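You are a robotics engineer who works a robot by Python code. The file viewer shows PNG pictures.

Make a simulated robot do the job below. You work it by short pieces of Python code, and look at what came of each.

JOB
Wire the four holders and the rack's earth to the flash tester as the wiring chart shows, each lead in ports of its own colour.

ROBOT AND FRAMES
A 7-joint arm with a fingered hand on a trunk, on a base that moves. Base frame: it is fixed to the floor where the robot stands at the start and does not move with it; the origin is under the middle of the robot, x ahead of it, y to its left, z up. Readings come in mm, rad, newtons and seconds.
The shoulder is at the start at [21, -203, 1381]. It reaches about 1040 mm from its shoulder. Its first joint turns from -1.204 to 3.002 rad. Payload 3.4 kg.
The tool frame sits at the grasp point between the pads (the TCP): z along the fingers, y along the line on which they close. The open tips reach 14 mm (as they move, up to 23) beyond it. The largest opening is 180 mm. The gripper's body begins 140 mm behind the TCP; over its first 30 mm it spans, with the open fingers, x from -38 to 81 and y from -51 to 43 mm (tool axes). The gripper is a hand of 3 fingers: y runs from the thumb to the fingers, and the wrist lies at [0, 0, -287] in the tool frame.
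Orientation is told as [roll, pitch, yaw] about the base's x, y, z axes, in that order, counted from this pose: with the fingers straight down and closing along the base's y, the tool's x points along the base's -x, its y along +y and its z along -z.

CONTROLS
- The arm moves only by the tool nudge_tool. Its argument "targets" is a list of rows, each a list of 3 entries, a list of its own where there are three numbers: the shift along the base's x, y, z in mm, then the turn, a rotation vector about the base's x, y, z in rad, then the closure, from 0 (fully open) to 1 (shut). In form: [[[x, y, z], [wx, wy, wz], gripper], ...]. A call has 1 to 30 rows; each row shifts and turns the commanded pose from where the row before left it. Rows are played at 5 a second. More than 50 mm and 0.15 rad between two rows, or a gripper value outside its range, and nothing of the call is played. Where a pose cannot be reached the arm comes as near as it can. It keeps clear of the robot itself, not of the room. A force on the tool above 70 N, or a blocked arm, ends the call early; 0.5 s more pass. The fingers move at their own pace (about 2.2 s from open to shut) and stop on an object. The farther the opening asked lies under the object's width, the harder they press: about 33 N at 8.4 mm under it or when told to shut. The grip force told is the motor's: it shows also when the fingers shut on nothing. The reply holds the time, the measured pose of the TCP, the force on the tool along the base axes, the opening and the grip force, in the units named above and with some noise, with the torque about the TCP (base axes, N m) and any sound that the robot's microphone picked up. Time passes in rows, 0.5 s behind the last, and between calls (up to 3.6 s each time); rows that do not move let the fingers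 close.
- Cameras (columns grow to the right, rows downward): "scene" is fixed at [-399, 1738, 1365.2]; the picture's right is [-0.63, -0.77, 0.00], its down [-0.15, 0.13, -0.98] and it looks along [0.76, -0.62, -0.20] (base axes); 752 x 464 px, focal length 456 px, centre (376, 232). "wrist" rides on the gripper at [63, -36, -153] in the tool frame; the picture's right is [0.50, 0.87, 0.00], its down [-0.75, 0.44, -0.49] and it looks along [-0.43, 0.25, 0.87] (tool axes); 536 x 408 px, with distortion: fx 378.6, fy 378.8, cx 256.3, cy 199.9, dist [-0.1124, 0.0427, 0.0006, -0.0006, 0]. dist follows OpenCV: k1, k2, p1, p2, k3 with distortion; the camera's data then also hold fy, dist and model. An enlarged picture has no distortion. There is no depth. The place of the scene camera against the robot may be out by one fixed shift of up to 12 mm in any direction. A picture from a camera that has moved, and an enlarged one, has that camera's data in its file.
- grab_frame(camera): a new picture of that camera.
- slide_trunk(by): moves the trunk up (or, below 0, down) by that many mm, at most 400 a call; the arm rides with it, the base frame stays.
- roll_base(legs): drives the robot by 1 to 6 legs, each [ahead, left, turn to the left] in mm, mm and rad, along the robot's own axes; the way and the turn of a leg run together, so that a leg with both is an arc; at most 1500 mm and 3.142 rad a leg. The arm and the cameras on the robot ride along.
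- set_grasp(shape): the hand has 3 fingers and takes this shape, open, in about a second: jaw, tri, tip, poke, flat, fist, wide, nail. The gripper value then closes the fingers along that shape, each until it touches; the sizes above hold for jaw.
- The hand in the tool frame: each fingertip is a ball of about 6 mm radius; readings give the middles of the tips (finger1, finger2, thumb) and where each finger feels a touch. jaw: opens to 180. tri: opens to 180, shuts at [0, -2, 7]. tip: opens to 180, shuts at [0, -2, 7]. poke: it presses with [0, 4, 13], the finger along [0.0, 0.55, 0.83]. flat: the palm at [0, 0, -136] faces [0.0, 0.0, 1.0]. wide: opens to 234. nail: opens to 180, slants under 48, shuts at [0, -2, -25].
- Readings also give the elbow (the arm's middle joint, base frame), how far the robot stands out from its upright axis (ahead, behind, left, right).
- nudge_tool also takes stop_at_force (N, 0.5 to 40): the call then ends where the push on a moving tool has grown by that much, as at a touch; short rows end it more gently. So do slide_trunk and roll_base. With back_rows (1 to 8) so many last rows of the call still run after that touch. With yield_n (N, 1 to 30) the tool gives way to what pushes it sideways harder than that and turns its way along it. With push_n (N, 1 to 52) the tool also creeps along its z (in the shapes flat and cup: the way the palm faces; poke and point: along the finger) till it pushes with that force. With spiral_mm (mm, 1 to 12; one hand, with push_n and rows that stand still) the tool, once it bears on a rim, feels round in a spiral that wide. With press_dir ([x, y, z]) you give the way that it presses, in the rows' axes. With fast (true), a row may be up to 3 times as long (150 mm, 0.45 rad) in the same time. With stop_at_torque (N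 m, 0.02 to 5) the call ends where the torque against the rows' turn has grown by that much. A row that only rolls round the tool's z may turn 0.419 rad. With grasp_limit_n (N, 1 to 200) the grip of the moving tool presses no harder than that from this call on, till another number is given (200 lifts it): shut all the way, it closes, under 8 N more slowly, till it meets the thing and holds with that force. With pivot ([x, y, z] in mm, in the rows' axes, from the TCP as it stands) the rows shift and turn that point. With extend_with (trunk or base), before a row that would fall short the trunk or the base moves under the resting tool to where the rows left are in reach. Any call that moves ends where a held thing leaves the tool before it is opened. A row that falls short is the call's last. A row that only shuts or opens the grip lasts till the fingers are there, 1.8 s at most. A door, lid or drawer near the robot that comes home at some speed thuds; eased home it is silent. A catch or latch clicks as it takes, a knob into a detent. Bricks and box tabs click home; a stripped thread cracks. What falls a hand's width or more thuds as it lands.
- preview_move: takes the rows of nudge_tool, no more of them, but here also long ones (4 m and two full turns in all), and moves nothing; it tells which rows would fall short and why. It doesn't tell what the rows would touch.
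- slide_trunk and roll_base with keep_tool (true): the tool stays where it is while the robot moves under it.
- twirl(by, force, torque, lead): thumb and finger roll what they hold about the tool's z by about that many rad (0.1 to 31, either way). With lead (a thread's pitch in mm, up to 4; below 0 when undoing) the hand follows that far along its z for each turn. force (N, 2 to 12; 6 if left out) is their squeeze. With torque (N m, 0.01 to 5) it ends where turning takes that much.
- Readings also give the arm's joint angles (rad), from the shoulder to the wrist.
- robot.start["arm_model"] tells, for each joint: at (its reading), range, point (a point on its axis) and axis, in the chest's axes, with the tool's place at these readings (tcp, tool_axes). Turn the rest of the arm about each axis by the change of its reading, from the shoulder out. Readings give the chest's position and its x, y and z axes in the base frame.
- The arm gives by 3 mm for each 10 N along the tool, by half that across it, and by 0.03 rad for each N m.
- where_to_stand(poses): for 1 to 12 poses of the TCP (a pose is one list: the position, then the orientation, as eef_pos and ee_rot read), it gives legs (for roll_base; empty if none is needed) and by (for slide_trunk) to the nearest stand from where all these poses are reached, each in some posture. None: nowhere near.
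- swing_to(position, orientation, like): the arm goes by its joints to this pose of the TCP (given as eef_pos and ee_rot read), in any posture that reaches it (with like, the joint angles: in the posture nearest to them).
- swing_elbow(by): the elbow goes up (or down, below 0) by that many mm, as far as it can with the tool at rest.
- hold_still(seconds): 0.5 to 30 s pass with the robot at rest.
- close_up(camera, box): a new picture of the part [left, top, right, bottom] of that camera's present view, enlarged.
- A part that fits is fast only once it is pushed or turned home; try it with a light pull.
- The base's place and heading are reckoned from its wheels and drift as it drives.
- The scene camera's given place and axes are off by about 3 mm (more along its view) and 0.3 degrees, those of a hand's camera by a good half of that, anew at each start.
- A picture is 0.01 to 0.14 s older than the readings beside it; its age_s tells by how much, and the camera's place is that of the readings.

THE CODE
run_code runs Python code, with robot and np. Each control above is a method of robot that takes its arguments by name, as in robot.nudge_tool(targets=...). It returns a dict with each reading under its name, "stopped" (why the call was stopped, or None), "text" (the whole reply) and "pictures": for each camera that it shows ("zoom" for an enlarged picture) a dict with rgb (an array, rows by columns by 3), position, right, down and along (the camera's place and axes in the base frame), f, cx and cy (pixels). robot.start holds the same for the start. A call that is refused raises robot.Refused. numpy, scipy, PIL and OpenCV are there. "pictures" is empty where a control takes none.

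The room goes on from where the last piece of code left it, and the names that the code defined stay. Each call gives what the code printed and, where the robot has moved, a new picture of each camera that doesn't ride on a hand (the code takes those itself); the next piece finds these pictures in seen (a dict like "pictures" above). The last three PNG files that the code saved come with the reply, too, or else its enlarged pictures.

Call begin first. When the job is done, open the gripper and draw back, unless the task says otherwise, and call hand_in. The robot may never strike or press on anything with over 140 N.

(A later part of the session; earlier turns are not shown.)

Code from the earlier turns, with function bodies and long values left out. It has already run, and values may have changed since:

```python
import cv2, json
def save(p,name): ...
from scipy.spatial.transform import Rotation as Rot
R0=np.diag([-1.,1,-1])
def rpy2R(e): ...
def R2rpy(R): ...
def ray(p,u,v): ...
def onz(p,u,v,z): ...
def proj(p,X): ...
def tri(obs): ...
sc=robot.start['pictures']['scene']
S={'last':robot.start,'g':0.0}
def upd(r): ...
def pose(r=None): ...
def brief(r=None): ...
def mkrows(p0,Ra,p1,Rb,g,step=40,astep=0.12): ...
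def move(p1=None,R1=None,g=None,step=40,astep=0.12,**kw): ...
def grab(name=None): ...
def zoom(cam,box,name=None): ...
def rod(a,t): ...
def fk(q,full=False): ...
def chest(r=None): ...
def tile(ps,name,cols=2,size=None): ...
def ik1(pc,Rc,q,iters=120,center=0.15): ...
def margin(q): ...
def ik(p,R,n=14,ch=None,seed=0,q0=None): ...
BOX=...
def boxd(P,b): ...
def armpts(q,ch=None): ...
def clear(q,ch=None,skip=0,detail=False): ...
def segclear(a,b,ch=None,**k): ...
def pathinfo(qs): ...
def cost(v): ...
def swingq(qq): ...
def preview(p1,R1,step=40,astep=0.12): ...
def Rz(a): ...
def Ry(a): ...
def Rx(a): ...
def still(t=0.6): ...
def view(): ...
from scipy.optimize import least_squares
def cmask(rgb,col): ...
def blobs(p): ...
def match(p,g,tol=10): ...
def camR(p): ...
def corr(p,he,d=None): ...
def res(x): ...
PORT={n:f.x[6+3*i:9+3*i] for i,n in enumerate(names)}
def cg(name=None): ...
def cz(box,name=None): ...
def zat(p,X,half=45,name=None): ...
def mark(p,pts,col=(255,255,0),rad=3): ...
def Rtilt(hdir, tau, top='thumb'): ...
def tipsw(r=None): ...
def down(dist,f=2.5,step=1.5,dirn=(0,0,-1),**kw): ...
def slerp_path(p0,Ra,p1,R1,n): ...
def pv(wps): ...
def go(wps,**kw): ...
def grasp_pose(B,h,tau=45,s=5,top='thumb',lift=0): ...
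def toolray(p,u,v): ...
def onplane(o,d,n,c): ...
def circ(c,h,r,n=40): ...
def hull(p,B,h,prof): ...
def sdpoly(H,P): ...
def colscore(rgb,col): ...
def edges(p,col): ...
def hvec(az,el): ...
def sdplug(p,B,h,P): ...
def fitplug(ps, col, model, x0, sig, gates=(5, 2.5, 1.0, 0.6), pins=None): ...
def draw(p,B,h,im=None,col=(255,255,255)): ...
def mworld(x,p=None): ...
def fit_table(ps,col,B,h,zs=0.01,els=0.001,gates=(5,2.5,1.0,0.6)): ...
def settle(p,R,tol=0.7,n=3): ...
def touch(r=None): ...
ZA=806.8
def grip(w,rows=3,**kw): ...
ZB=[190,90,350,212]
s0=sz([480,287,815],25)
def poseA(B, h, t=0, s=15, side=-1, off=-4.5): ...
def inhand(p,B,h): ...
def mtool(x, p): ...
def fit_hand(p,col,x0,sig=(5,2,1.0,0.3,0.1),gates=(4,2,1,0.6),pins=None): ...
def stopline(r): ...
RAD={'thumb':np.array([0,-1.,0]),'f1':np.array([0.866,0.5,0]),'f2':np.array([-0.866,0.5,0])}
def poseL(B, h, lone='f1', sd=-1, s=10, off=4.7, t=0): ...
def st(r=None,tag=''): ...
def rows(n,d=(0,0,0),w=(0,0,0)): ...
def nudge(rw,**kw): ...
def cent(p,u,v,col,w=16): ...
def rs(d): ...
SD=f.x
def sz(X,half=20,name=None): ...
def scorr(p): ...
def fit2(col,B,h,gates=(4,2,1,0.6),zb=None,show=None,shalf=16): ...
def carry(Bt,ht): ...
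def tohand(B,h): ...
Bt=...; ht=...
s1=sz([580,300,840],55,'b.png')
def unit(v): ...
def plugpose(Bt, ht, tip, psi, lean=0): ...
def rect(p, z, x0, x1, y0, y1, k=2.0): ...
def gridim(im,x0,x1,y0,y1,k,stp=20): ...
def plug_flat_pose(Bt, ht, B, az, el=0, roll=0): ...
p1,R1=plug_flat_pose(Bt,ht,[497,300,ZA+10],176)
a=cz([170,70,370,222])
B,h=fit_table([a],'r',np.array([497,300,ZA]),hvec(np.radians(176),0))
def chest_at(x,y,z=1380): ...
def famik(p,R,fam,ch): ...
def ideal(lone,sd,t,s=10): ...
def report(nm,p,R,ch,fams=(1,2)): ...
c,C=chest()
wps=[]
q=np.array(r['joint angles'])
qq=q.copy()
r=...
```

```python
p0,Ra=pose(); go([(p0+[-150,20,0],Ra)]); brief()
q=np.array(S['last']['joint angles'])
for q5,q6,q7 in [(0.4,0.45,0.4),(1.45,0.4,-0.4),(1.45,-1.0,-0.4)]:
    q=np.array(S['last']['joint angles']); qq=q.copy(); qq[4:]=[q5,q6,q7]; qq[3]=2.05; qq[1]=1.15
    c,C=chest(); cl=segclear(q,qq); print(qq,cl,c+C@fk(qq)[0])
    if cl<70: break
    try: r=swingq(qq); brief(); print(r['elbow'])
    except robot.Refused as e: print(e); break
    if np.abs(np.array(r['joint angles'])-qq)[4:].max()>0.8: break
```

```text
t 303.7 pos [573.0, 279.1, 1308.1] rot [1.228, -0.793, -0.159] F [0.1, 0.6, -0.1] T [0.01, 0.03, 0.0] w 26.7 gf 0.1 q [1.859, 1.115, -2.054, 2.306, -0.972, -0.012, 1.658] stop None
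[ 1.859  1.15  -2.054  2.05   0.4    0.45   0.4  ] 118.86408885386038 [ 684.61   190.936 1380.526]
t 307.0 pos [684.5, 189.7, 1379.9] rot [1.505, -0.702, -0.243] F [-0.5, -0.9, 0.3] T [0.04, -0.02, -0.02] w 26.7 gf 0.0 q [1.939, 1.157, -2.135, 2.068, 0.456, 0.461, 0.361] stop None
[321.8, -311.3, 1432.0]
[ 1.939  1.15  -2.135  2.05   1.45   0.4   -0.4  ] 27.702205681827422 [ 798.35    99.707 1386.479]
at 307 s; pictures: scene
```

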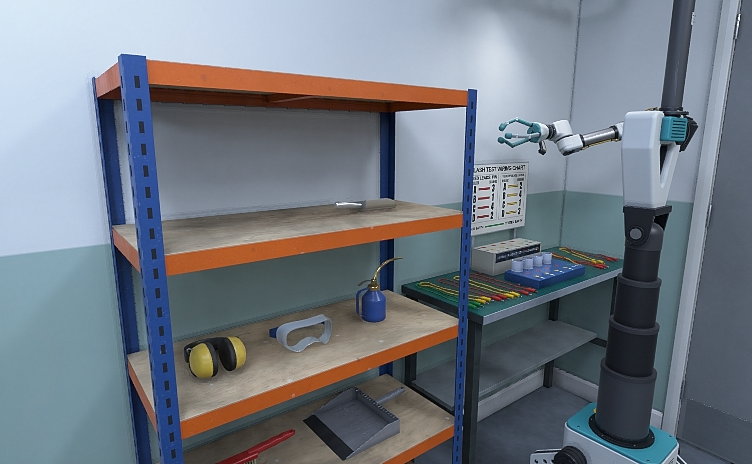

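```python
q=np.array(S['last']['joint angles']); c,C=chest(); cands=[]
for q5 in [0.5,0.8,1.1,1.4]:
  for q6 in [-0.7,-0.9,-1.1]:
    for q2,q4 in [(1.15,2.05),(1.15,2.2),(1.3,2.1),(1.0,2.1)]:
        qq=q.copy(); qq[4:]=[q5,q6,-0.1]; qq[1]=q2; qq[3]=q4; cands.append((segclear(q,qq),clear(qq),qq))
cands.sort(key=lambda o:-(o[0]+o[1]))
for o in cands[:6]: print(round(o[0]),round(o[1]),o[2],c+C@fk(o[2])[0])
qq=cands[0][2]
try: r=swingq(qq); brief(); print(r['elbow'])
except robot.Refused as e: print(e)
```

```text
-25 90 [ 1.939  1.15  -2.135  2.2    1.4   -1.1   -0.1  ] [ 655.203  -51.288 1069.179]
-21 71 [ 1.939  1.15  -2.135  2.2    1.4   -0.9   -0.1  ] [ 680.064   -2.509 1086.251]
-34 80 [ 1.939  1.3   -2.135  2.1    1.4   -1.1   -0.1  ] [ 667.69  -147.585 1064.618]
-14 54 [ 1.939  1.15  -2.135  2.2    1.4   -0.7   -0.1  ] [ 701.342   43.109 1113.729]
-31 52 [ 1.939  1.3   -2.135  2.1    1.4   -0.9   -0.1  ] [ 702.945 -106.643 1083.845]
-25 41 [ 1.939  1.15  -2.135  2.2    1.1   -1.1   -0.1  ] [ 717.859  -77.611 1109.502]
t 310.4 pos [654.9, -51.4, 1068.7] rot [0.187, -0.164, -0.415] F [0.0, 0.1, 0.1] T [0.01, 0.0, 0.0] w 26.7 gf 0.0 q [1.883, 1.176, -2.066, 2.206, 1.395, -1.129, -0.117] stop None
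[320.8, -316.8, 1425.6]
at 310 s; pictures: scene
```

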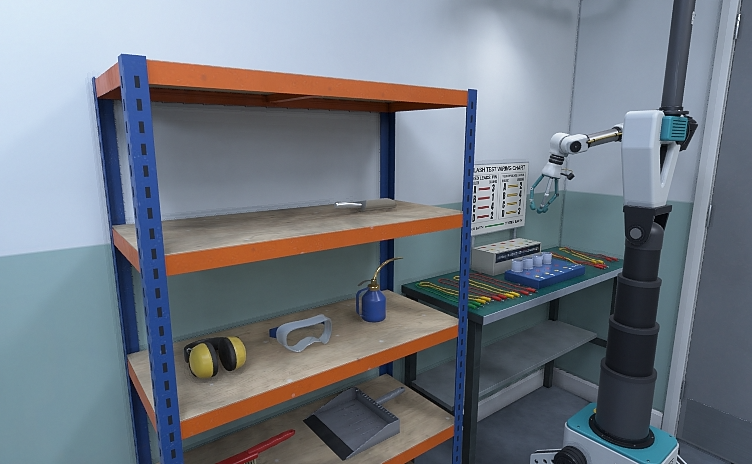

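```python
print(S['last']['text'])
q1=np.array(S['last']['joint angles']); c,C=chest()
print('max x of TCP',max(((c+C@fk(q+(q1-q)*t)[0]).round().tolist() for t in np.linspace(0,1,21)),key=lambda v:v[0]))
move([640,20,1060],R0,g=0.15); still(); ca=cg('a.png')
move([640,-80,1060],Rz(-0.7)@R0); still(); cb=cg('b.png')
s=zoom('scene',[455,150,555,240],'c.png')
```

```text
time: 310.4
eef_pos: [654.9, -51.4, 1068.7]
ee_rot: [0.187, -0.164, -0.415]
force: [0.0, 0.1, 0.1]
torque: [0.01, 0.0, 0.0]
width: 26.7
grip_force: 0.0
shape: jaw
fingertips: [[17.0, 9.7, 7.1], [-17.0, 10.1, 7.4], [0.9, -20.0, 6.8]]
joint angles: [1.883, 1.176, -2.066, 2.206, 1.395, -1.129, -0.117]
elbow: [320.8, -316.8, 1425.6]
trunk travel left (down, up): [-492.0, 50.0]
robot x, y, heading: [128.2, 225.4, 0.001]
stands out: [581.0, 273.0, 260.0, 632.0]
chest position: [131.1, 222.2, 1385.8]
chest axes: [[1.0, 0.0019, -0.0037], [-0.0018, 1.0, 0.0053], [0.0037, -0.0053, 1.0]]
max x of TCP [789.0, 87.0, 1257.0]
at 315 s; pictures: scene, a.png, b.png, c.png
```

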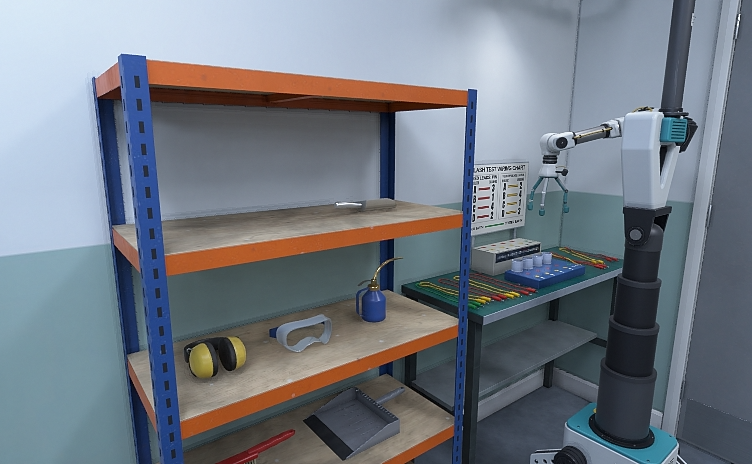

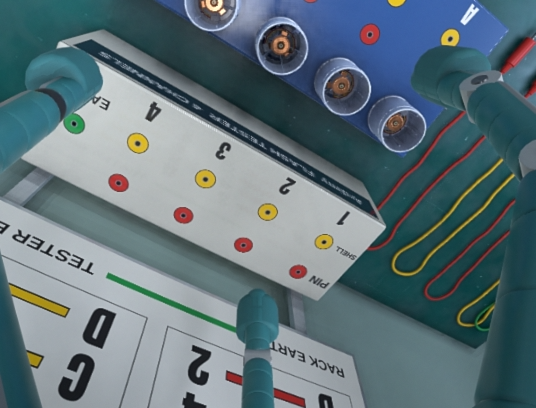

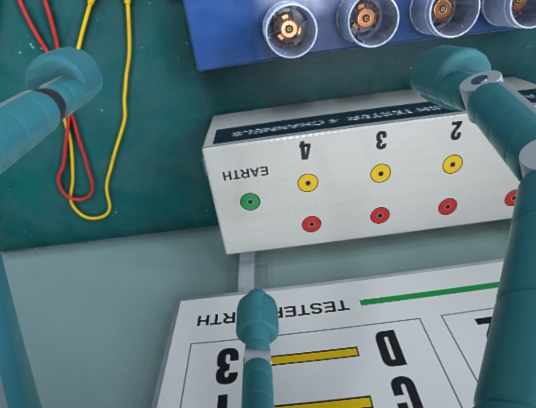

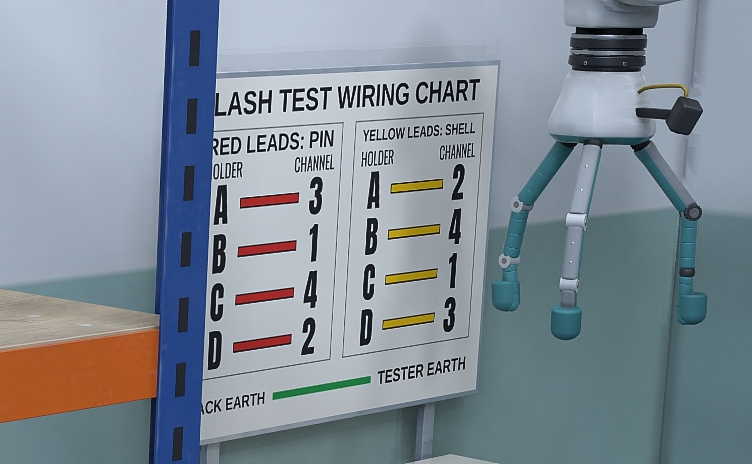

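```python
PORT0={k:v.copy() for k,v in PORT.items()}; PC=np.array([640,30,860.]); REG=np.zeros(4)
def W(X,reg=None):
    reg=REG if reg is None else reg
    return (np.array(X,float)-PC)@Rz(reg[3]).T+PC+reg[:3]
def register(ps,tol=14,upd_=True,zs=1.0):
    global REG,PORT
    ob=[(p,)+o for p in ps for o in match(p,PORT,tol)]
    if len(ob)<2: print('too few ports',len(ob)); return
    f=least_squares(lambda x:np.r_[np.ravel([(proj(p,W(PORT0[n],x))[0]-[u,v])/0.5 for p,n,u,v in ob]),(x[:2]-REG[:2])/10,x[2]/zs,(x[3]-REG[3])/0.01],REG,loss='soft_l1',x_scale='jac')
    print('reg',f.x*[1,1,1,1000],'n',len(ob),'rms',np.sqrt(np.mean((f.fun[:-4]*0.5)**2)).round(2))
    if upd_: REG=f.x; PORT={k:W(v) for k,v in PORT0.items()}
    return f.x
def scorr(p):
    q=corr(p,np.zeros(6),SD); q['position']=W(q['position']); R=Rz(REG[3])
    for k in ('right','down','along'): q[k]=R@q[k]
    return q
def sz(X,half=20,name=None):
    u,v=proj(scorr(sc),X)[0]; return scorr(zoom('scene',[u-half,v-half*0.617,u+half,v+half*0.617],name))
register([ca],upd_=False); register([cb],upd_=False); register([ca,cb])
s=scorr(s)
print('green bar right end',tri([(ca,107,277),(cb,360,302),(s,370,380)]))
print('chart corner',tri([(cb,181,301),(s,476,390)]))
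print('left corner',onz(ca,352,356,950))
```

```text
reg [-0.9   -1.074 -0.014 -1.56 ] n 11 rms 0.19
reg [-1.17   0.564 -0.15   0.226] n 7 rms 0.05
reg [-1.092 -0.675 -0.065 -0.58 ] n 18 rms 0.7
green bar right end (array([809.786, -20.904, 983.146]), [1.6664828777530292, 0.8618723692868853, 1.1172689066019295])
chart corner (array([ 803.241, -179.595,  955.953]), [1.3129364445200578, 1.3129364445202705])
left corner [825.194 244.52  950.   ]
at 315 s; pictures: none, as the robot has not moved
```

```python
BOX['chart']=([807,-185,950],[860,250,1260]); BOX['tester']=([683,-140,800],[812,202,902]); BOX['rack']=([468,-135,800],[640,211,838]); BOX['holders']=([582,-63,800],[630,183,882]); BOX['table']=([410,-515,760],[860,595,801])
ZT=800.3; ZA=806.3
def guard(wps,lim=12,skip=4):
    q=np.array(S['last']['joint angles']); c,C=chest(); p0,Ra=pose(); worst=(1e9,None)
    for p1,R1 in wps:
        p1=np.array(p1,float); n=int(max(1,np.linalg.norm(p1-p0)/50,np.linalg.norm(Rot.from_matrix(R1@Ra.T).as_rotvec())/0.2))
        for p,R in slerp_path(p0,Ra,p1,R1,n):
            q,err=ik1(C.T@(p-c),C.T@R,q,iters=12,center=0.03); d=clear(q,skip=skip,detail=True); k=min(d,key=d.get)
            if d[k]<worst[0]: worst=(d[k],k,p.round())
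        p0,Ra=p1,R1
    return worst
def go(wps,lim=10,**kw):
    t=pv(wps)
    if 'fall short' in t: raise RuntimeError(t)
    wst=guard(wps)
    if wst[0]<lim: raise RuntimeError('clearance %s'%(wst,))
    for p1,R1 in wps:
        r=move(p1,R1,**kw)
        if r['stopped'] or 'out of reach' in r['text']: raise RuntimeError(r['text'])
    return r
def pick(B,h,col,lone,sd,s=9,F=12,show=None,wopen=28):
    pg,Rg=poseL(B,h,lone,sd,s)
    go([(pg+[0,0,32],Rg)],g=1-48/180); nudge(rows(2))
    a=cz([160,60,380,227]); B,h=fit_table([a],col,B,h,gates=(7,4,2,1,0.6))
    if show is not None: show.append(draw(a,B,h))
    pg,Rg=poseL(B,h,lone,sd,s)
    move(pg+[0,0,15],Rg,g=1-wopen/180); settle(pg+[0,0,15],Rg); 
    a=cz(ZB); B,h=fit_table([a],col,B,h,gates=(3,1.5,0.8)); pg,Rg=poseL(B,h,lone,sd,s)
    p0,Ra=pose(); nudge(rows(1,np.r_[(pg-p0)[:2],0])+rows(4,(0,0,(pg[2]+1.0-p0[2])/4)),stop_at_force=6)
    nudge(rows(6),push_n=3); st(tag='pressed')
    a=cz(ZB); B,h=fit_table([a],col,B,h,gates=(3,1.5,0.8)); print('pinch pt in hand',inhand(a,B+s*h,h)[0])
    if show is not None: show.append(draw(a,B,h))
    return B,h
def shut(F=12):
    S['g']=1.0; nudge(rows(7),push_n=3,grasp_limit_n=F); st(tag='shut')
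B=np.array([496.8,300,ZA]); h=hvec(np.radians(176),0); ims=[]
go([(np.array([520,200,1000.]),R0),(np.array([490,300,920.]),R0)])
B,h=pick(B,h,'r','thumb',1,9,show=ims)
shut(12); Bt,ht=tohand(B,h)
nudge(rows(5,(0,0,3))+rows(2)); st()
B,h=fit2('r',*carry(Bt,ht),show=ims); Bt,ht=tohand(B,h)
tile(ims,'a.png',2)
```

```text
fit B [497.061 297.605 806.3  ] az 176.2 el -0.0 [(215, 0.06)]
fit B [496.27 297.9  806.3 ] az 176.4 el -0.0 [(322, 0.06)]
pressed [486.5, 304.7, 813.6] mF [-0.06, -0.13, 1.65] w 30.1 gf 6.0 tips [[18.8, 10.1, 7.0], [-17.9, 9.6, 7.3], [0.5, -20.9, 7.2]] touch [None, [-18.1, 9.3, 13.8], None] []
fit B [496.146 298.663 806.301] az 176.2 el -0.0 [(342, 0.08)]
pinch pt in hand [-1.097 -5.406  7.27 ]
shut [488.2, 305.3, 814.1] mF [-0.15, 0.34, 3.22] w 19.8 gf 11.4 tips [[5.4, 3.8, 3.5], [-6.0, 3.7, 3.8], [-0.5, -14.2, 4.9]] touch [[3.8, 1.2, 5.4], [-5.0, 0.9, 5.5], [-0.6, -11.1, 6.4]] []
 [487.9, 305.0, 827.6] mF [-0.07, -0.04, -0.2] w 18.4 gf 12.1 tips [[3.9, 4.2, 3.3], [-5.2, 5.4, 4.1], [-0.5, -13.9, 6.6]] touch [[2.2, 1.9, 5.7], [-3.7, 3.0, 5.1], [-0.2, -9.9, 7.4]] []
fit2 B [494.266 302.007 813.719] az 179.0 el 14.0 [(174, 0.21), (28, 0.14)] inhand [ 4.049 -3.14  11.222] t -13.7
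at 331 s; pictures: scene, a.png
```

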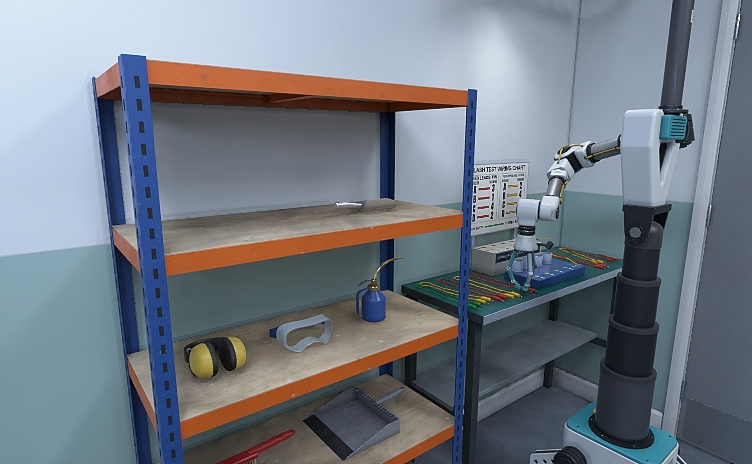

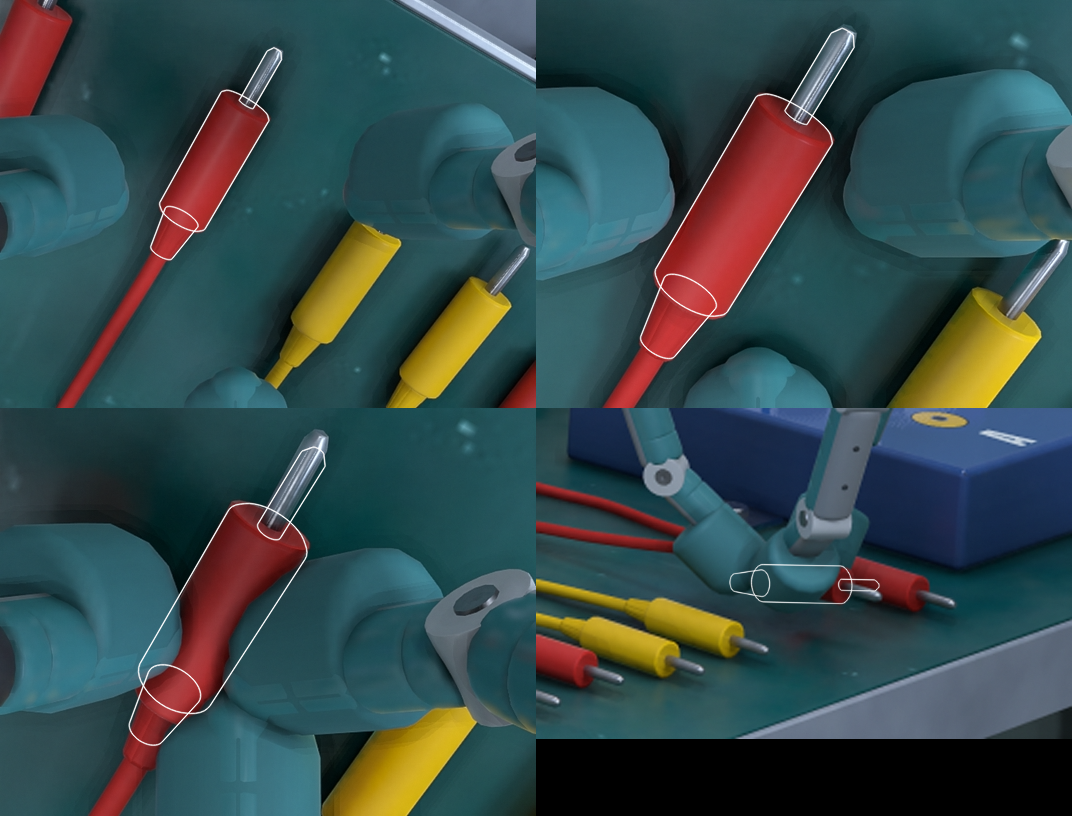

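```python
G={'lone':'thumb','sd':1}
def gframe():
    Bt_,ht_=ideal(G['lone'],G['sd'],0); return ht_,RAD[G['lone']],np.array([0,0,1.])
def gmodel(x):
    # x: s, t, yaw, lateral offset, depth offset
    e,l,z=gframe(); d=e*np.cos(x[1])+z*np.sin(x[1]); n=z*np.cos(x[1])-e*np.sin(x[1])
    ht=d*np.cos(x[2])+l*np.sin(x[2]); pin=l*(4.7+x[3])+z*7+n*x[4]
    return pin-ht*x[0],ht
def mg(x,p):
    Bt,ht=gmodel(x); return p['tp']+p['tR']@Bt,p['tR']@ht
def fitg(col,x0=None,show=None,gates=(4,2,1,0.6),sig=(4,0.25,0.12,2,0.9),pins=None,a=None,scene=True,shalf=16):
    global Bt,ht,A_
    x0=np.array(G['x'] if x0 is None else x0,float); x0[4]=0.3
    a=a or cz(ZB); A_=a
    x,info=fitplug([a],col,mg,x0,sig,gates,[(a,)+tuple(pins)] if pins else None); G['x']=x; Bt,ht=gmodel(x)
    B,h=carry(Bt,ht)
    print('fitg s %.1f t %.1f yaw %.1f lat %.1f dep %.1f'%(x[0],np.degrees(x[1]),np.degrees(x[2]),x[3],x[4]),info,'B',B,'el %.1f'%np.degrees(np.arcsin(h[2])),'tip',B+43*h)
    if show is not None:
        show.append(draw(a,*mg(x,a)))
        if scene: s=sz(B+15*h,shalf); show.append(cv2.resize(draw(s,B,h),(536,331)))
    return B,h
ims=[]
B,h=fitg('r',[9,0,0,0,0],show=ims)
CFL=W([479.5,209.5,836.9])
p1,R1=plug_flat_pose(Bt,ht,CFL+[-5,-4,18],178)
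go([(p1+[0,70,8],R1),(p1,R1)],step=20); nudge(rows(3)); st()
B,h=fitg('r',show=ims)
a=cg(); tile(ims,'a.png',2)
im=mark(a,[CFL,W([482.5,209.4,836.9])+[60,-2,0],W([468,-130,836.9])*0.15+CFL*0.85]); 
tile([im,gridim(rect(a,837,440,570,150,250,4),440,570,150,250,4,10)],'b.png',2)
```

```text
fitg s 6.6 t 10.4 yaw -2.3 lat -0.6 dep 0.6 [(157, 0.22)] B [494.202 300.212 821.123] el -10.1 tip [452.119 304.855 813.608]
 [469.6, 208.9, 860.6] mF [-0.06, -0.07, 0.04] w 18.4 gf 12.1 tips [[3.9, 4.2, 3.3], [-5.2, 5.4, 4.1], [-0.3, -13.6, 6.5]] touch [[2.7, 3.2, 5.7], [-2.9, 2.4, 5.1], [-0.6, -9.7, 7.1]] []
fitg s 6.1 t 48.8 yaw -6.8 lat -1.4 dep 0.5 [(143, 0.3)] B [473.416 204.886 857.016] el -38.0 tip [439.948 210.129 830.531]
at 334 s; pictures: scene, a.png, b.png
```

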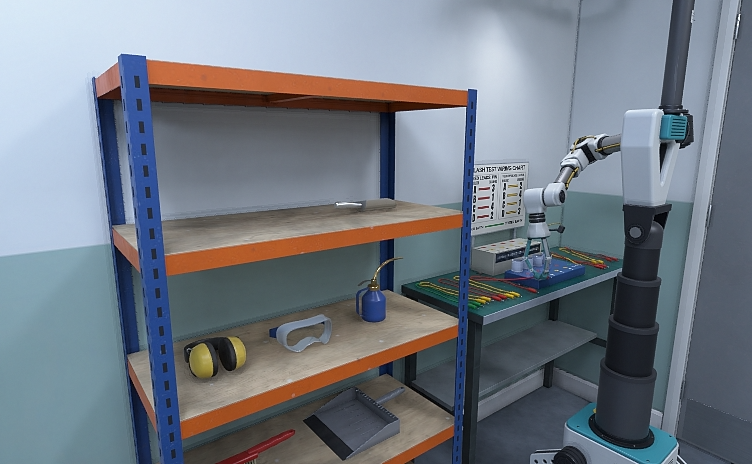

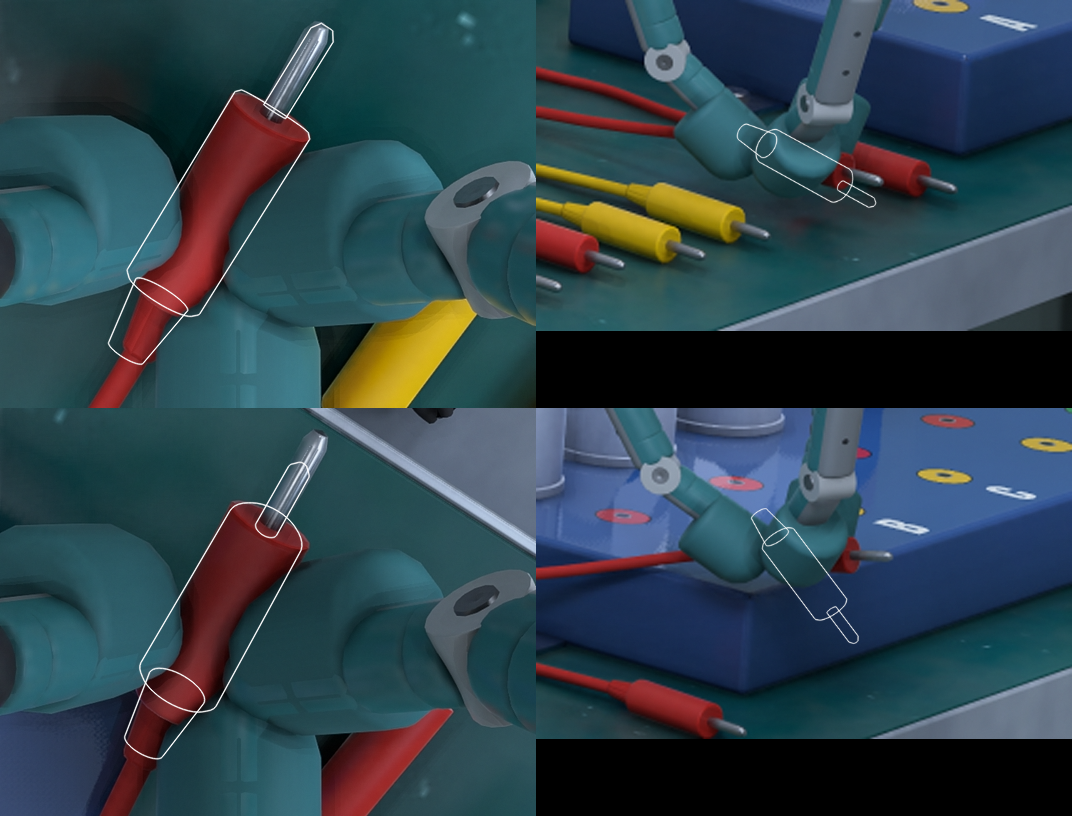

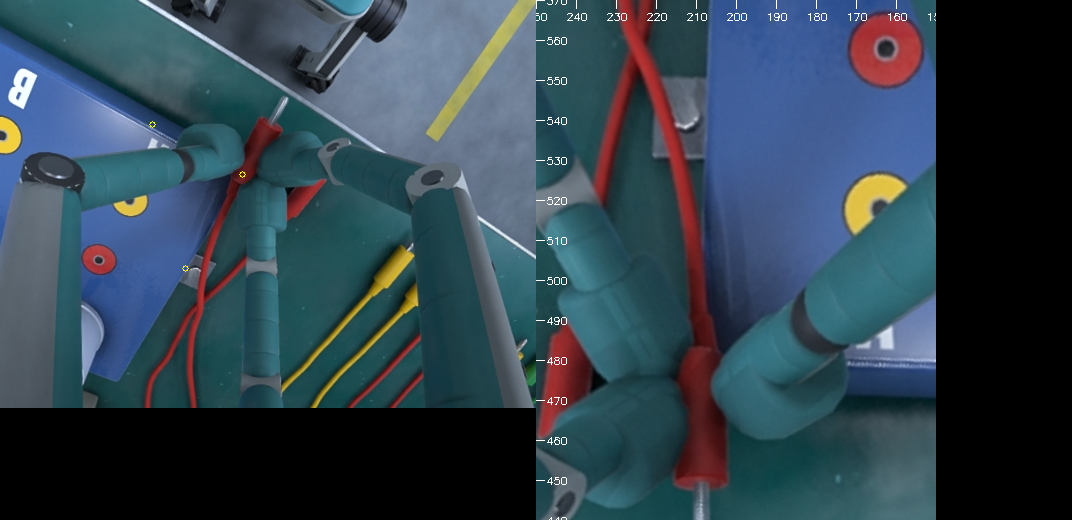

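```python
def pinch_t(): return RAD[G['lone']]*4.7+np.array([0,0,7.])
def pivot_pose(E,az,phi,theta,L=13,r=3.5):
    R=poseL(np.zeros(3),hvec(np.radians(az),0),G['lone'],G['sd'],t=theta)[1]
    hh=hvec(np.radians(az),-np.radians(phi)); n=hvec(np.radians(az),np.radians(90-phi))
    return E+L*hh+r*n-R@pinch_t(),R
def trace(wps,**kw):
    p0,Ra=pose(); rw=[]
    for p1,R1 in wps: rw+=mkrows(p0,Ra,p1,R1,S['g'],kw.pop('step',40) if False else 40,0.12); p0,Ra=p1,R1
    return nudge(rw+rows(2),**kw)
def look(ims,zb=None,shalf=16):
    a=cz(zb or ZB); p,R=pose(); s=sz(p+R@pinch_t()+[0,0,-10],shalf); ims+=[a,cv2.resize(s['rgb'],(536,331),interpolation=cv2.INTER_AREA)]; return a,s
EL=W([480.5,204.5,836.4])+0
ims=[]
p1,R1=pivot_pose(EL,178,0,0); move(p1+[0,0,6],R1); settle(p1+[0,0,6],R1)
for k in range(4):
    wps=[pivot_pose(EL,178,10*(k+j/4),7*(k+j/4)) for j in range(0 if k==0 else 1,5)]
    r=trace(wps,stop_at_force=12); st(tag=k); look(ims)
    if r['stopped']: break
tile(ims[0::2]+ims[1::2],'a.png',4)
```

```text
0 [467.2, 209.1, 847.2] mF [-1.22, -0.28, 4.01] w 18.8 gf 11.8 tips [[3.9, 4.2, 3.3], [-3.3, 5.6, 3.8], [-0.3, -13.6, 6.5]] touch [None, [-2.8, 3.1, 3.5], [0.7, -9.7, 7.0]] []
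1 [464.6, 209.9, 840.9] mF [-4.11, -1.03, 3.66] w 12.9 gf 11.8 tips [[2.5, -3.2, 3.4], [-0.1, 5.6, 2.7], [-0.1, -8.4, 4.3]] touch [None, None, [-1.3, -6.0, 4.6]] []
2 [467.1, 207.5, 840.7] mF [-8.3, -1.39, 5.43] w 9.0 gf 11.5 tips [[3.6, -2.8, 3.5], [4.6, 5.1, 2.1], [-0.1, -8.4, 4.3]] touch [None, None, [-0.6, -5.1, 4.5]] []
3 [468.7, 208.0, 839.9] mF [-12.17, -5.39, 14.89] w 8.6 gf 11.7 tips [[3.9, -3.7, 3.3], [5.9, 3.8, 2.1], [-0.1, -8.4, 4.3]] touch [None, None, [-0.8, -6.1, 4.3]] ["stopped in row 6: the force on the tool changed by as much as was asked; the commanded pose now lies on the row's line, as far along as the tool got"]
at 343 s; pictures: scene
```

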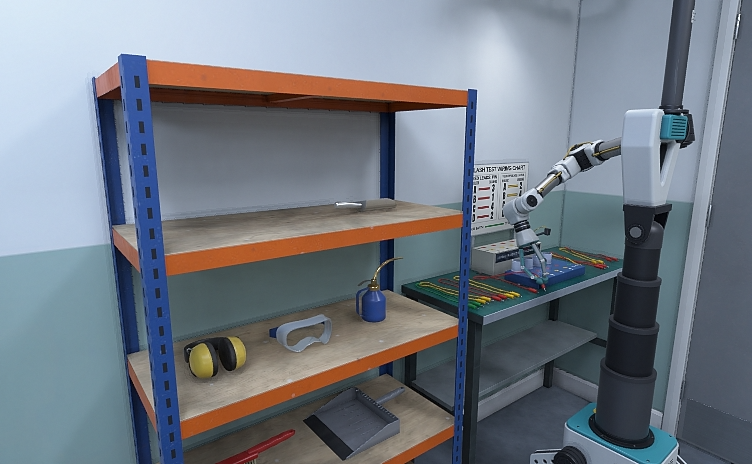

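```python
tile(ims[0::2],'a.png',2); tile(ims[1::2],'b.png',2)
```

```text
at 343 s; pictures: a.png, b.png
```

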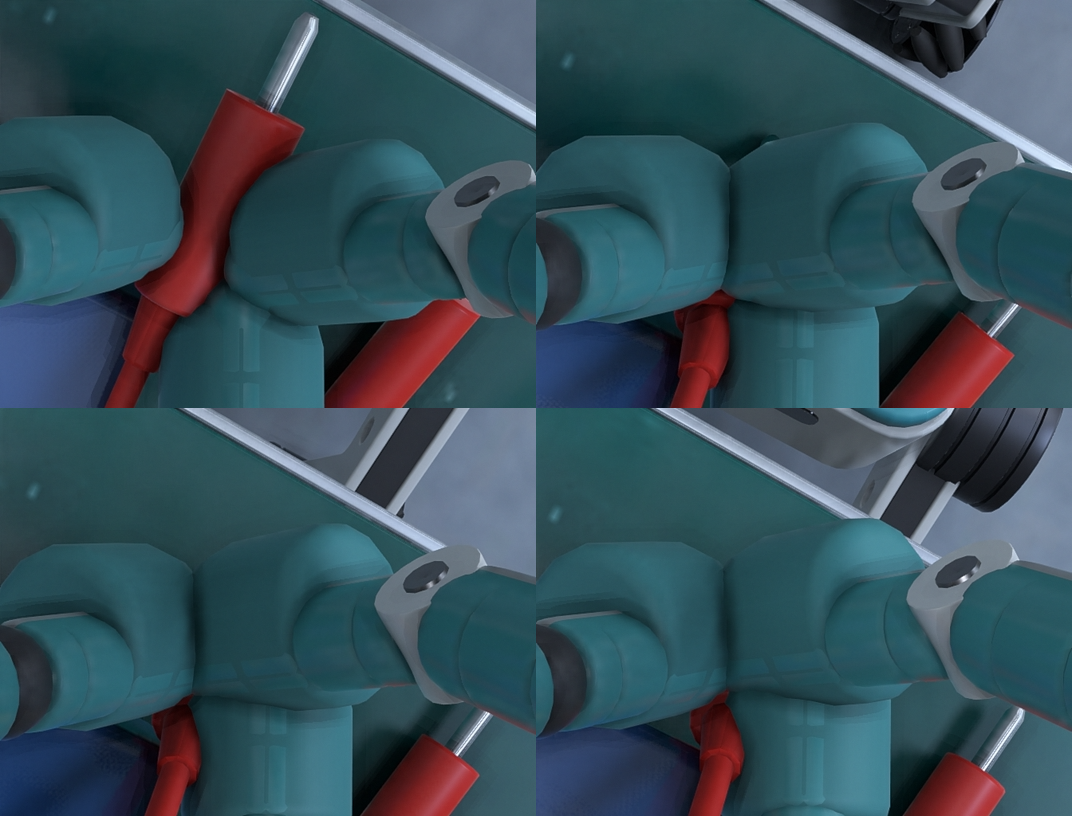

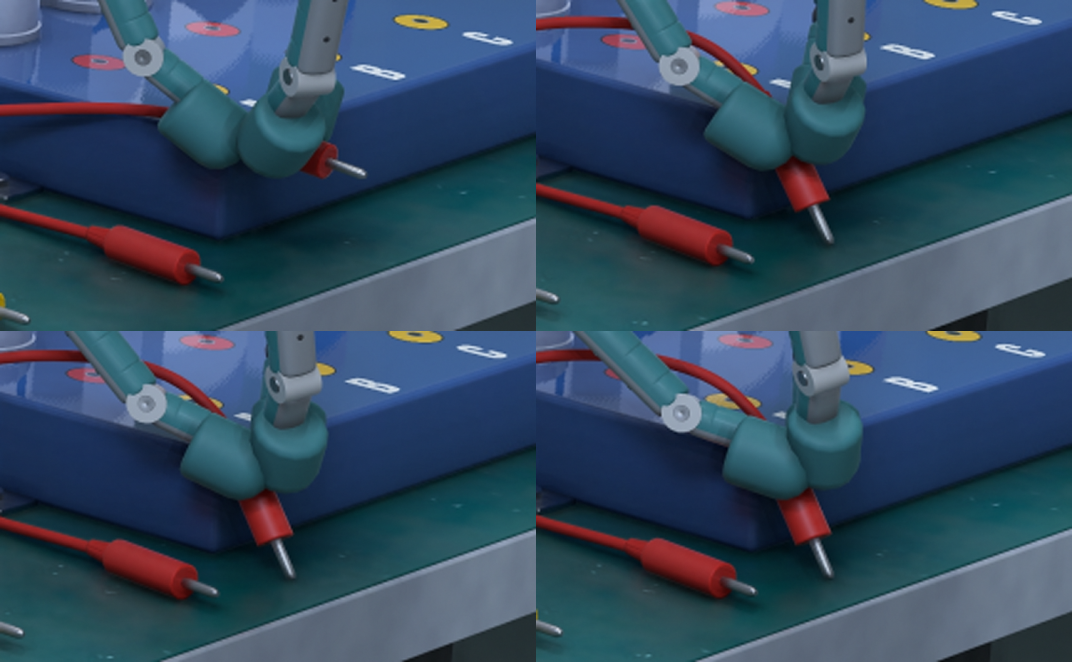

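```python
S['g']=1-16/180
nudge(rows(4,(-1.5,0.3,1.5))+rows(2)); st()
ims=[]; look(ims)
S['g']=1-30/180
nudge(rows(4,(-1,0,3))+rows(4,(0,0,8))+rows(2)); st()
a=cz([130,60,400,265]); s=sz([480,215,830],30); tile(ims,'a.png',2); tile([a,s],'b.png',2)
```

```text
[465.5, 210.2, 843.7] mF [-0.53, -0.02, -0.13] w 15.4 gf 0.1 tips [[11.2, 5.7, 6.6], [-10.4, 8.0, 7.2], [-0.3, -14.6, 7.2]] touch None []
 [459.6, 209.5, 888.6] mF [0.01, -0.22, 0.28] w 30.4 gf 0.1 tips [[18.4, 9.8, 7.1], [-18.5, 11.0, 6.1], [0.1, -21.4, 7.2]] touch None []
at 347 s; pictures: scene, a.png, b.png
```

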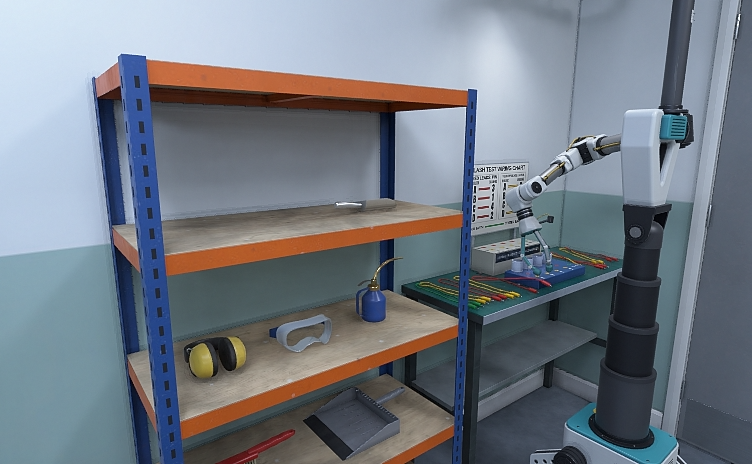

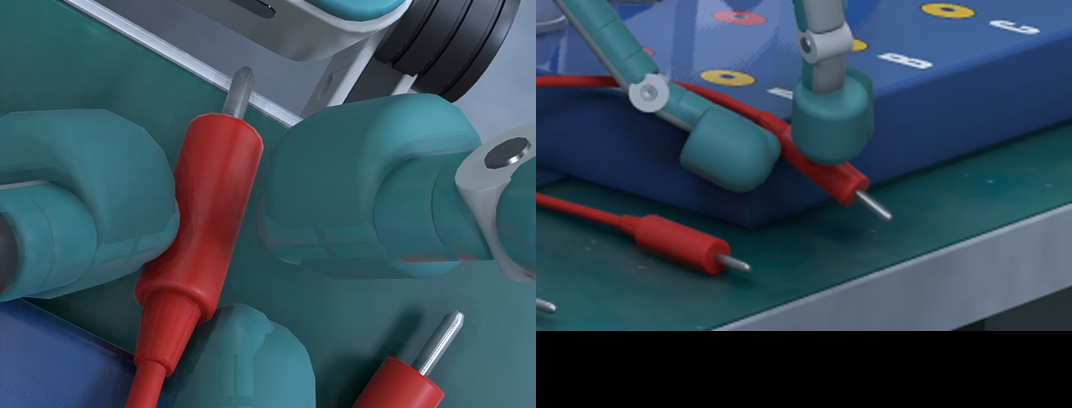

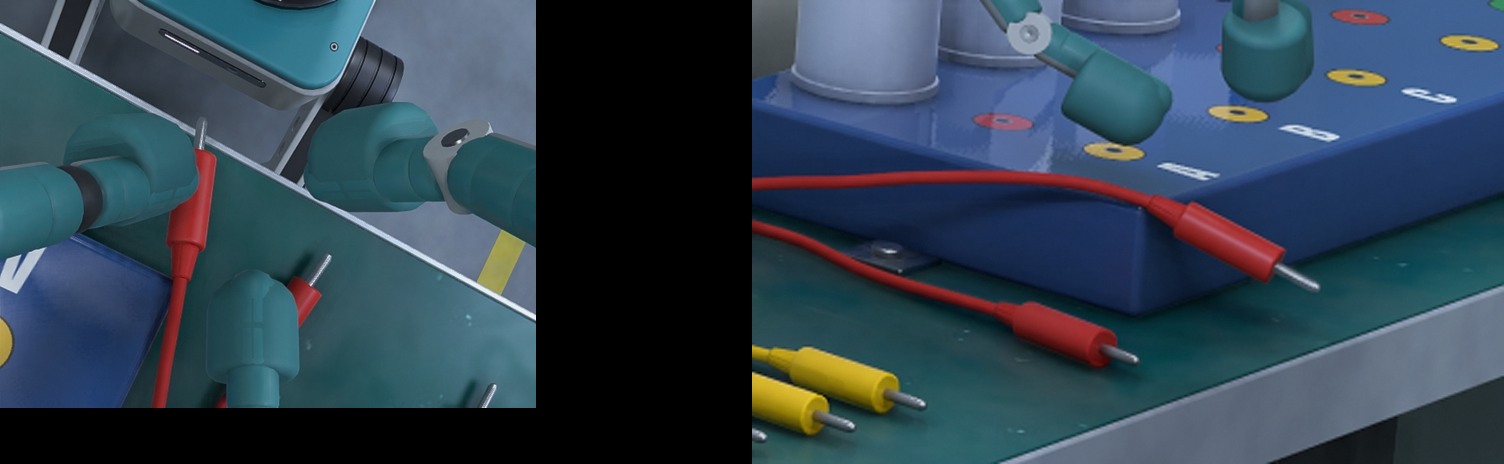

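```python
go([(np.array([450,205,885.]),Rz(np.radians(20))@R0)],g=1-70/180); nudge(rows(2))
a=cz([150,40,400,230]); s=sz([455,200,830],22)
tile([a,s],'a.png',2)
```

```text
at 349 s; pictures: scene, a.png
```

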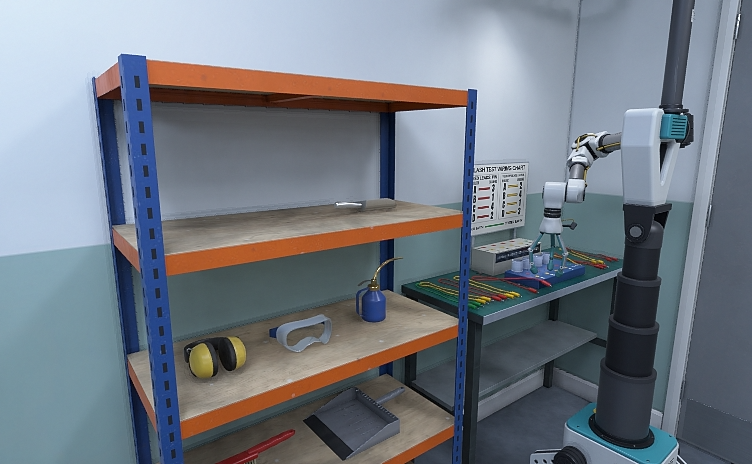

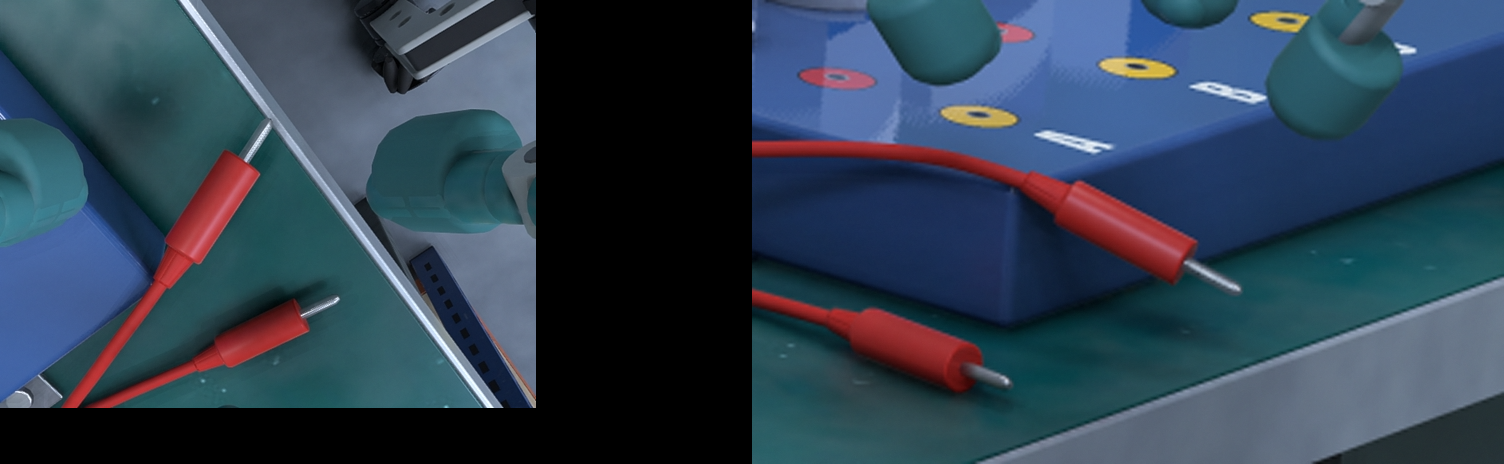

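```python
def fitw(ps,col,B,h,gates=(3,1.5,0.8),show=None,sig=(5,5,5,0.3,0.3)):
    c=B+15*h; x,info=fitplug(ps,col,mworld,[c[0],c[1],c[2],np.arctan2(h[1],h[0]),np.arcsin(h[2])],sig,gates)
    B,h=mworld(x); print('fitw B',B,'az %.1f el %.1f'%(np.degrees(x[3])%360,np.degrees(x[4])),info)
    if show is not None: show+=[cv2.resize(draw(p,B,h),(536,int(536*p['rgb'].shape[0]/p['rgb'].shape[1]))) for p in ps]
    return B,h
T_,e1=tri([(a,271,121),(s,488,290)]); E_,e2=tri([(a,160,286),(s,273,181)]); print(T_,E_,e1,e2,np.linalg.norm(T_-E_))
h=unit(T_-E_); B=(T_+E_)/2-16.5*h; ims=[]
B,h=fitw([a,s],'r',B,h,show=ims)
az=np.arctan2(h[1],h[0])
def airposeL(B,h,lone,sd,s,theta):
    az=np.arctan2(h[1],h[0]); R=poseL(np.zeros(3),hvec(az,0),lone,sd,t=theta)[1]
    return B+s*h-R@(RAD[lone]*4.7+[0,0,6.5]),R
pg,Rg=airposeL(B,h,'thumb',1,16,-12); print(pg,R2rpy(Rg))
go([(pg+[0,0,25],Rg)],g=1-32/180); settle(pg+[0,0,25],Rg)
nudge(rows(5,(0,0,-5)),stop_at_force=5); settle(pg,Rg); st(); look(ims)
tile(ims,'a.png',2)
```

```text
[428.331 196.628 822.03 ] [478.283 208.381 839.099] [0.6324946447195439, 0.6324946447194144] [1.0931953449235206, 1.093195344923656] 54.08062134120874
fitw B [468.788 205.999 835.917] az 193.5 el -18.9 [(186, 0.14), (230, 0.28)]
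[451.658 206.732 837.094] [ 0.    -0.209  0.235]
 [450.8, 205.5, 836.7] mF None w 31.5 gf 0.0 tips [[18.9, 12.0, 6.6], [-19.0, 10.7, 7.3], [0.2, -21.4, 7.1]] touch None []
at 355 s; pictures: scene, a.png
```

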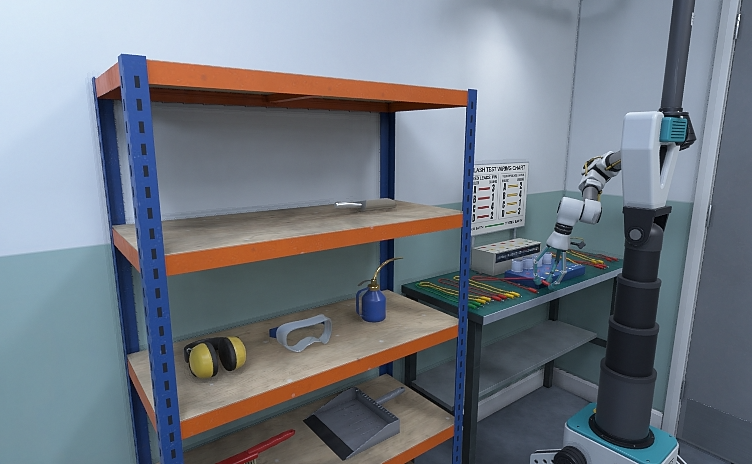

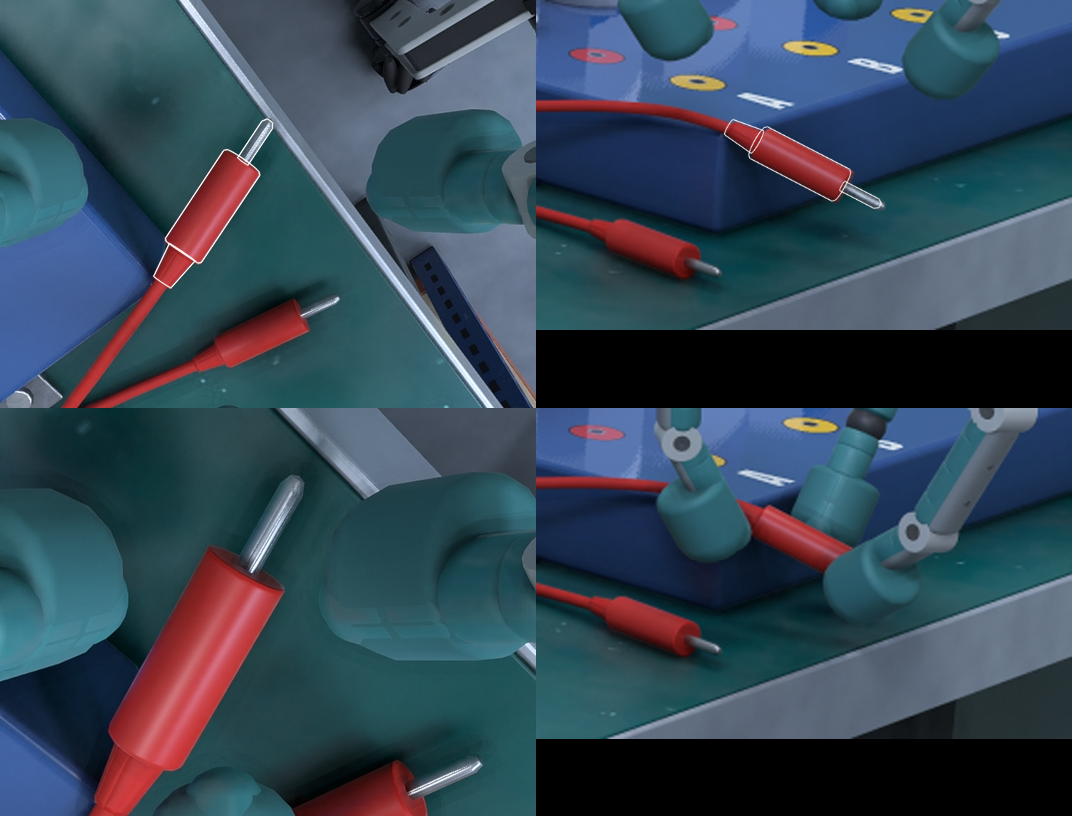

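```python
def xedge(y): return 424.0+0.034*y+REG[0]
S['g']=1.0; nudge(rows(7),grasp_limit_n=10); st()
Bt,ht=tohand(B,h)
nudge(rows(3,(0,0,4))+rows(1)); st()
p1,R1=plug_flat_pose(Bt,ht,[xedge(290)-42,290,792],178,-22)
p0,Ra=pose()
go([(np.array([p0[0]-15,290,p0[2]]),R1),(p1+[0,0,35],R1),(p1,R1)],step=12); nudge(rows(2)); st()
ims=[]; s0=sz([430,280,810],45)
grip(34); nudge(rows(5,(0,0,8))+rows(2)); grip(60)
a=cz([130,30,400,235]); s=sz([385,290,790],22); s1=sz([560,280,810],70)
tile([a,s],'a.png',2); tile([s0,s1],'b.png',2)
```

```text
[450.9, 205.6, 836.6] mF [-0.01, -0.03, -0.05] w 12.3 gf 9.9 tips [[4.5, 6.4, 5.1], [-4.7, 5.6, 4.3], [0.3, -11.6, 7.1]] touch [[3.0, 4.4, 6.9], [-3.7, 3.9, 6.1], [-0.2, -9.3, 7.4]] []
 [449.5, 205.5, 850.2] mF None w 12.3 gf 10.3 tips [[4.5, 6.4, 5.1], [-4.7, 5.6, 4.3], [0.3, -11.6, 7.1]] touch [[3.5, 3.6, 5.4], [-3.4, 4.2, 6.0], [-0.6, -8.8, 7.1]] []
Traceback (most recent call last):
  File "code55", line 8, in <module>
    go([(np.array([p0[0]-15,290,p0[2]]),R1),(p1+[0,0,35],R1),(p1,R1)],step=12); nudge(rows(2)); st()
    ~~^^^^^^^^^^^^^^^^^^^^^^^^^^^^^^^^^^^^^^^^^^^^^^^^^^^^^^^^^^^^^^^^^^^^^^^^
  File "code48", line 17, in go
    if wst[0]<lim: raise RuntimeError('clearance %s'%(wst,))
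                   ^^^^^^^^^^^^^^^^^^^^^^^^^^^^^^^^^^^^^^^^^
RuntimeError: clearance (-21.15661226423603, 'self', array([373., 294., 827.]))
at 358 s; pictures: scene
```

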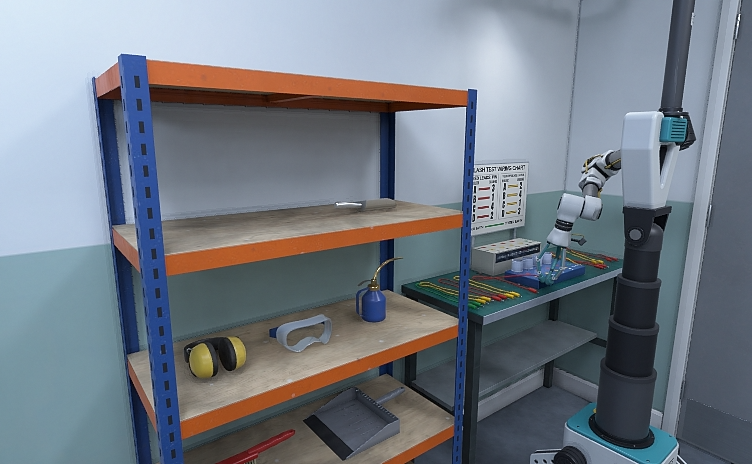

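```python
def clear(q,ch=None,skip=0,detail=False):
    P,rad=armpts(q,ch); c,C=ch or chest()
    if skip: P=P[:-skip]; rad=rad[:-skip]
    d={k:float((boxd(P,b)-rad).min()) for k,b in BOX.items()}
    d['self']=float((np.hypot(P[3:,0]-c[0],P[3:,1]-c[1])-rad[3:]-110).min())
    return d if detail else min(d.values())
p1,R1=plug_flat_pose(Bt,ht,[xedge(290)-42,290,800],178,-9)
p0,Ra=pose()
go([(np.array([p0[0]-15,290,p0[2]]),R1),(p1+[0,0,25],R1),(p1,R1)],step=12); nudge(rows(2)); st()
ims=[]; s0=sz([430,280,810],45)
grip(34); nudge(rows(5,(0,0,8))+rows(2)); grip(60)
a=cz([130,30,400,235]); s=sz([385,290,790],22); s1=sz([560,280,810],70)
tile([a,s],'a.png',2); tile([s0,s1],'b.png',2)
```

```text
[375.3, 294.2, 801.9] mF [-0.16, 0.14, -0.38] w 12.3 gf 9.8 tips [[4.5, 6.4, 5.1], [-4.7, 5.6, 4.3], [0.3, -11.6, 7.1]] touch [[3.1, 3.4, 6.6], [-3.3, 4.2, 6.1], [-0.1, -9.4, 7.2]] []
grip 34 -> 34.9 0.0 [[20.0, 12.1, 7.3], [-20.8, 11.7, 7.1], [-0.5, -23.6, 6.9]] None [-0.3, 0.04, 0.08] None
grip 60 -> 60.2 0.0 [[31.2, 18.3, 7.3], [-32.0, 17.6, 7.7], [-0.7, -36.4, 6.3]] None [-0.17, 0.04, 0.18] None
at 368 s; pictures: scene, a.png, b.png
```

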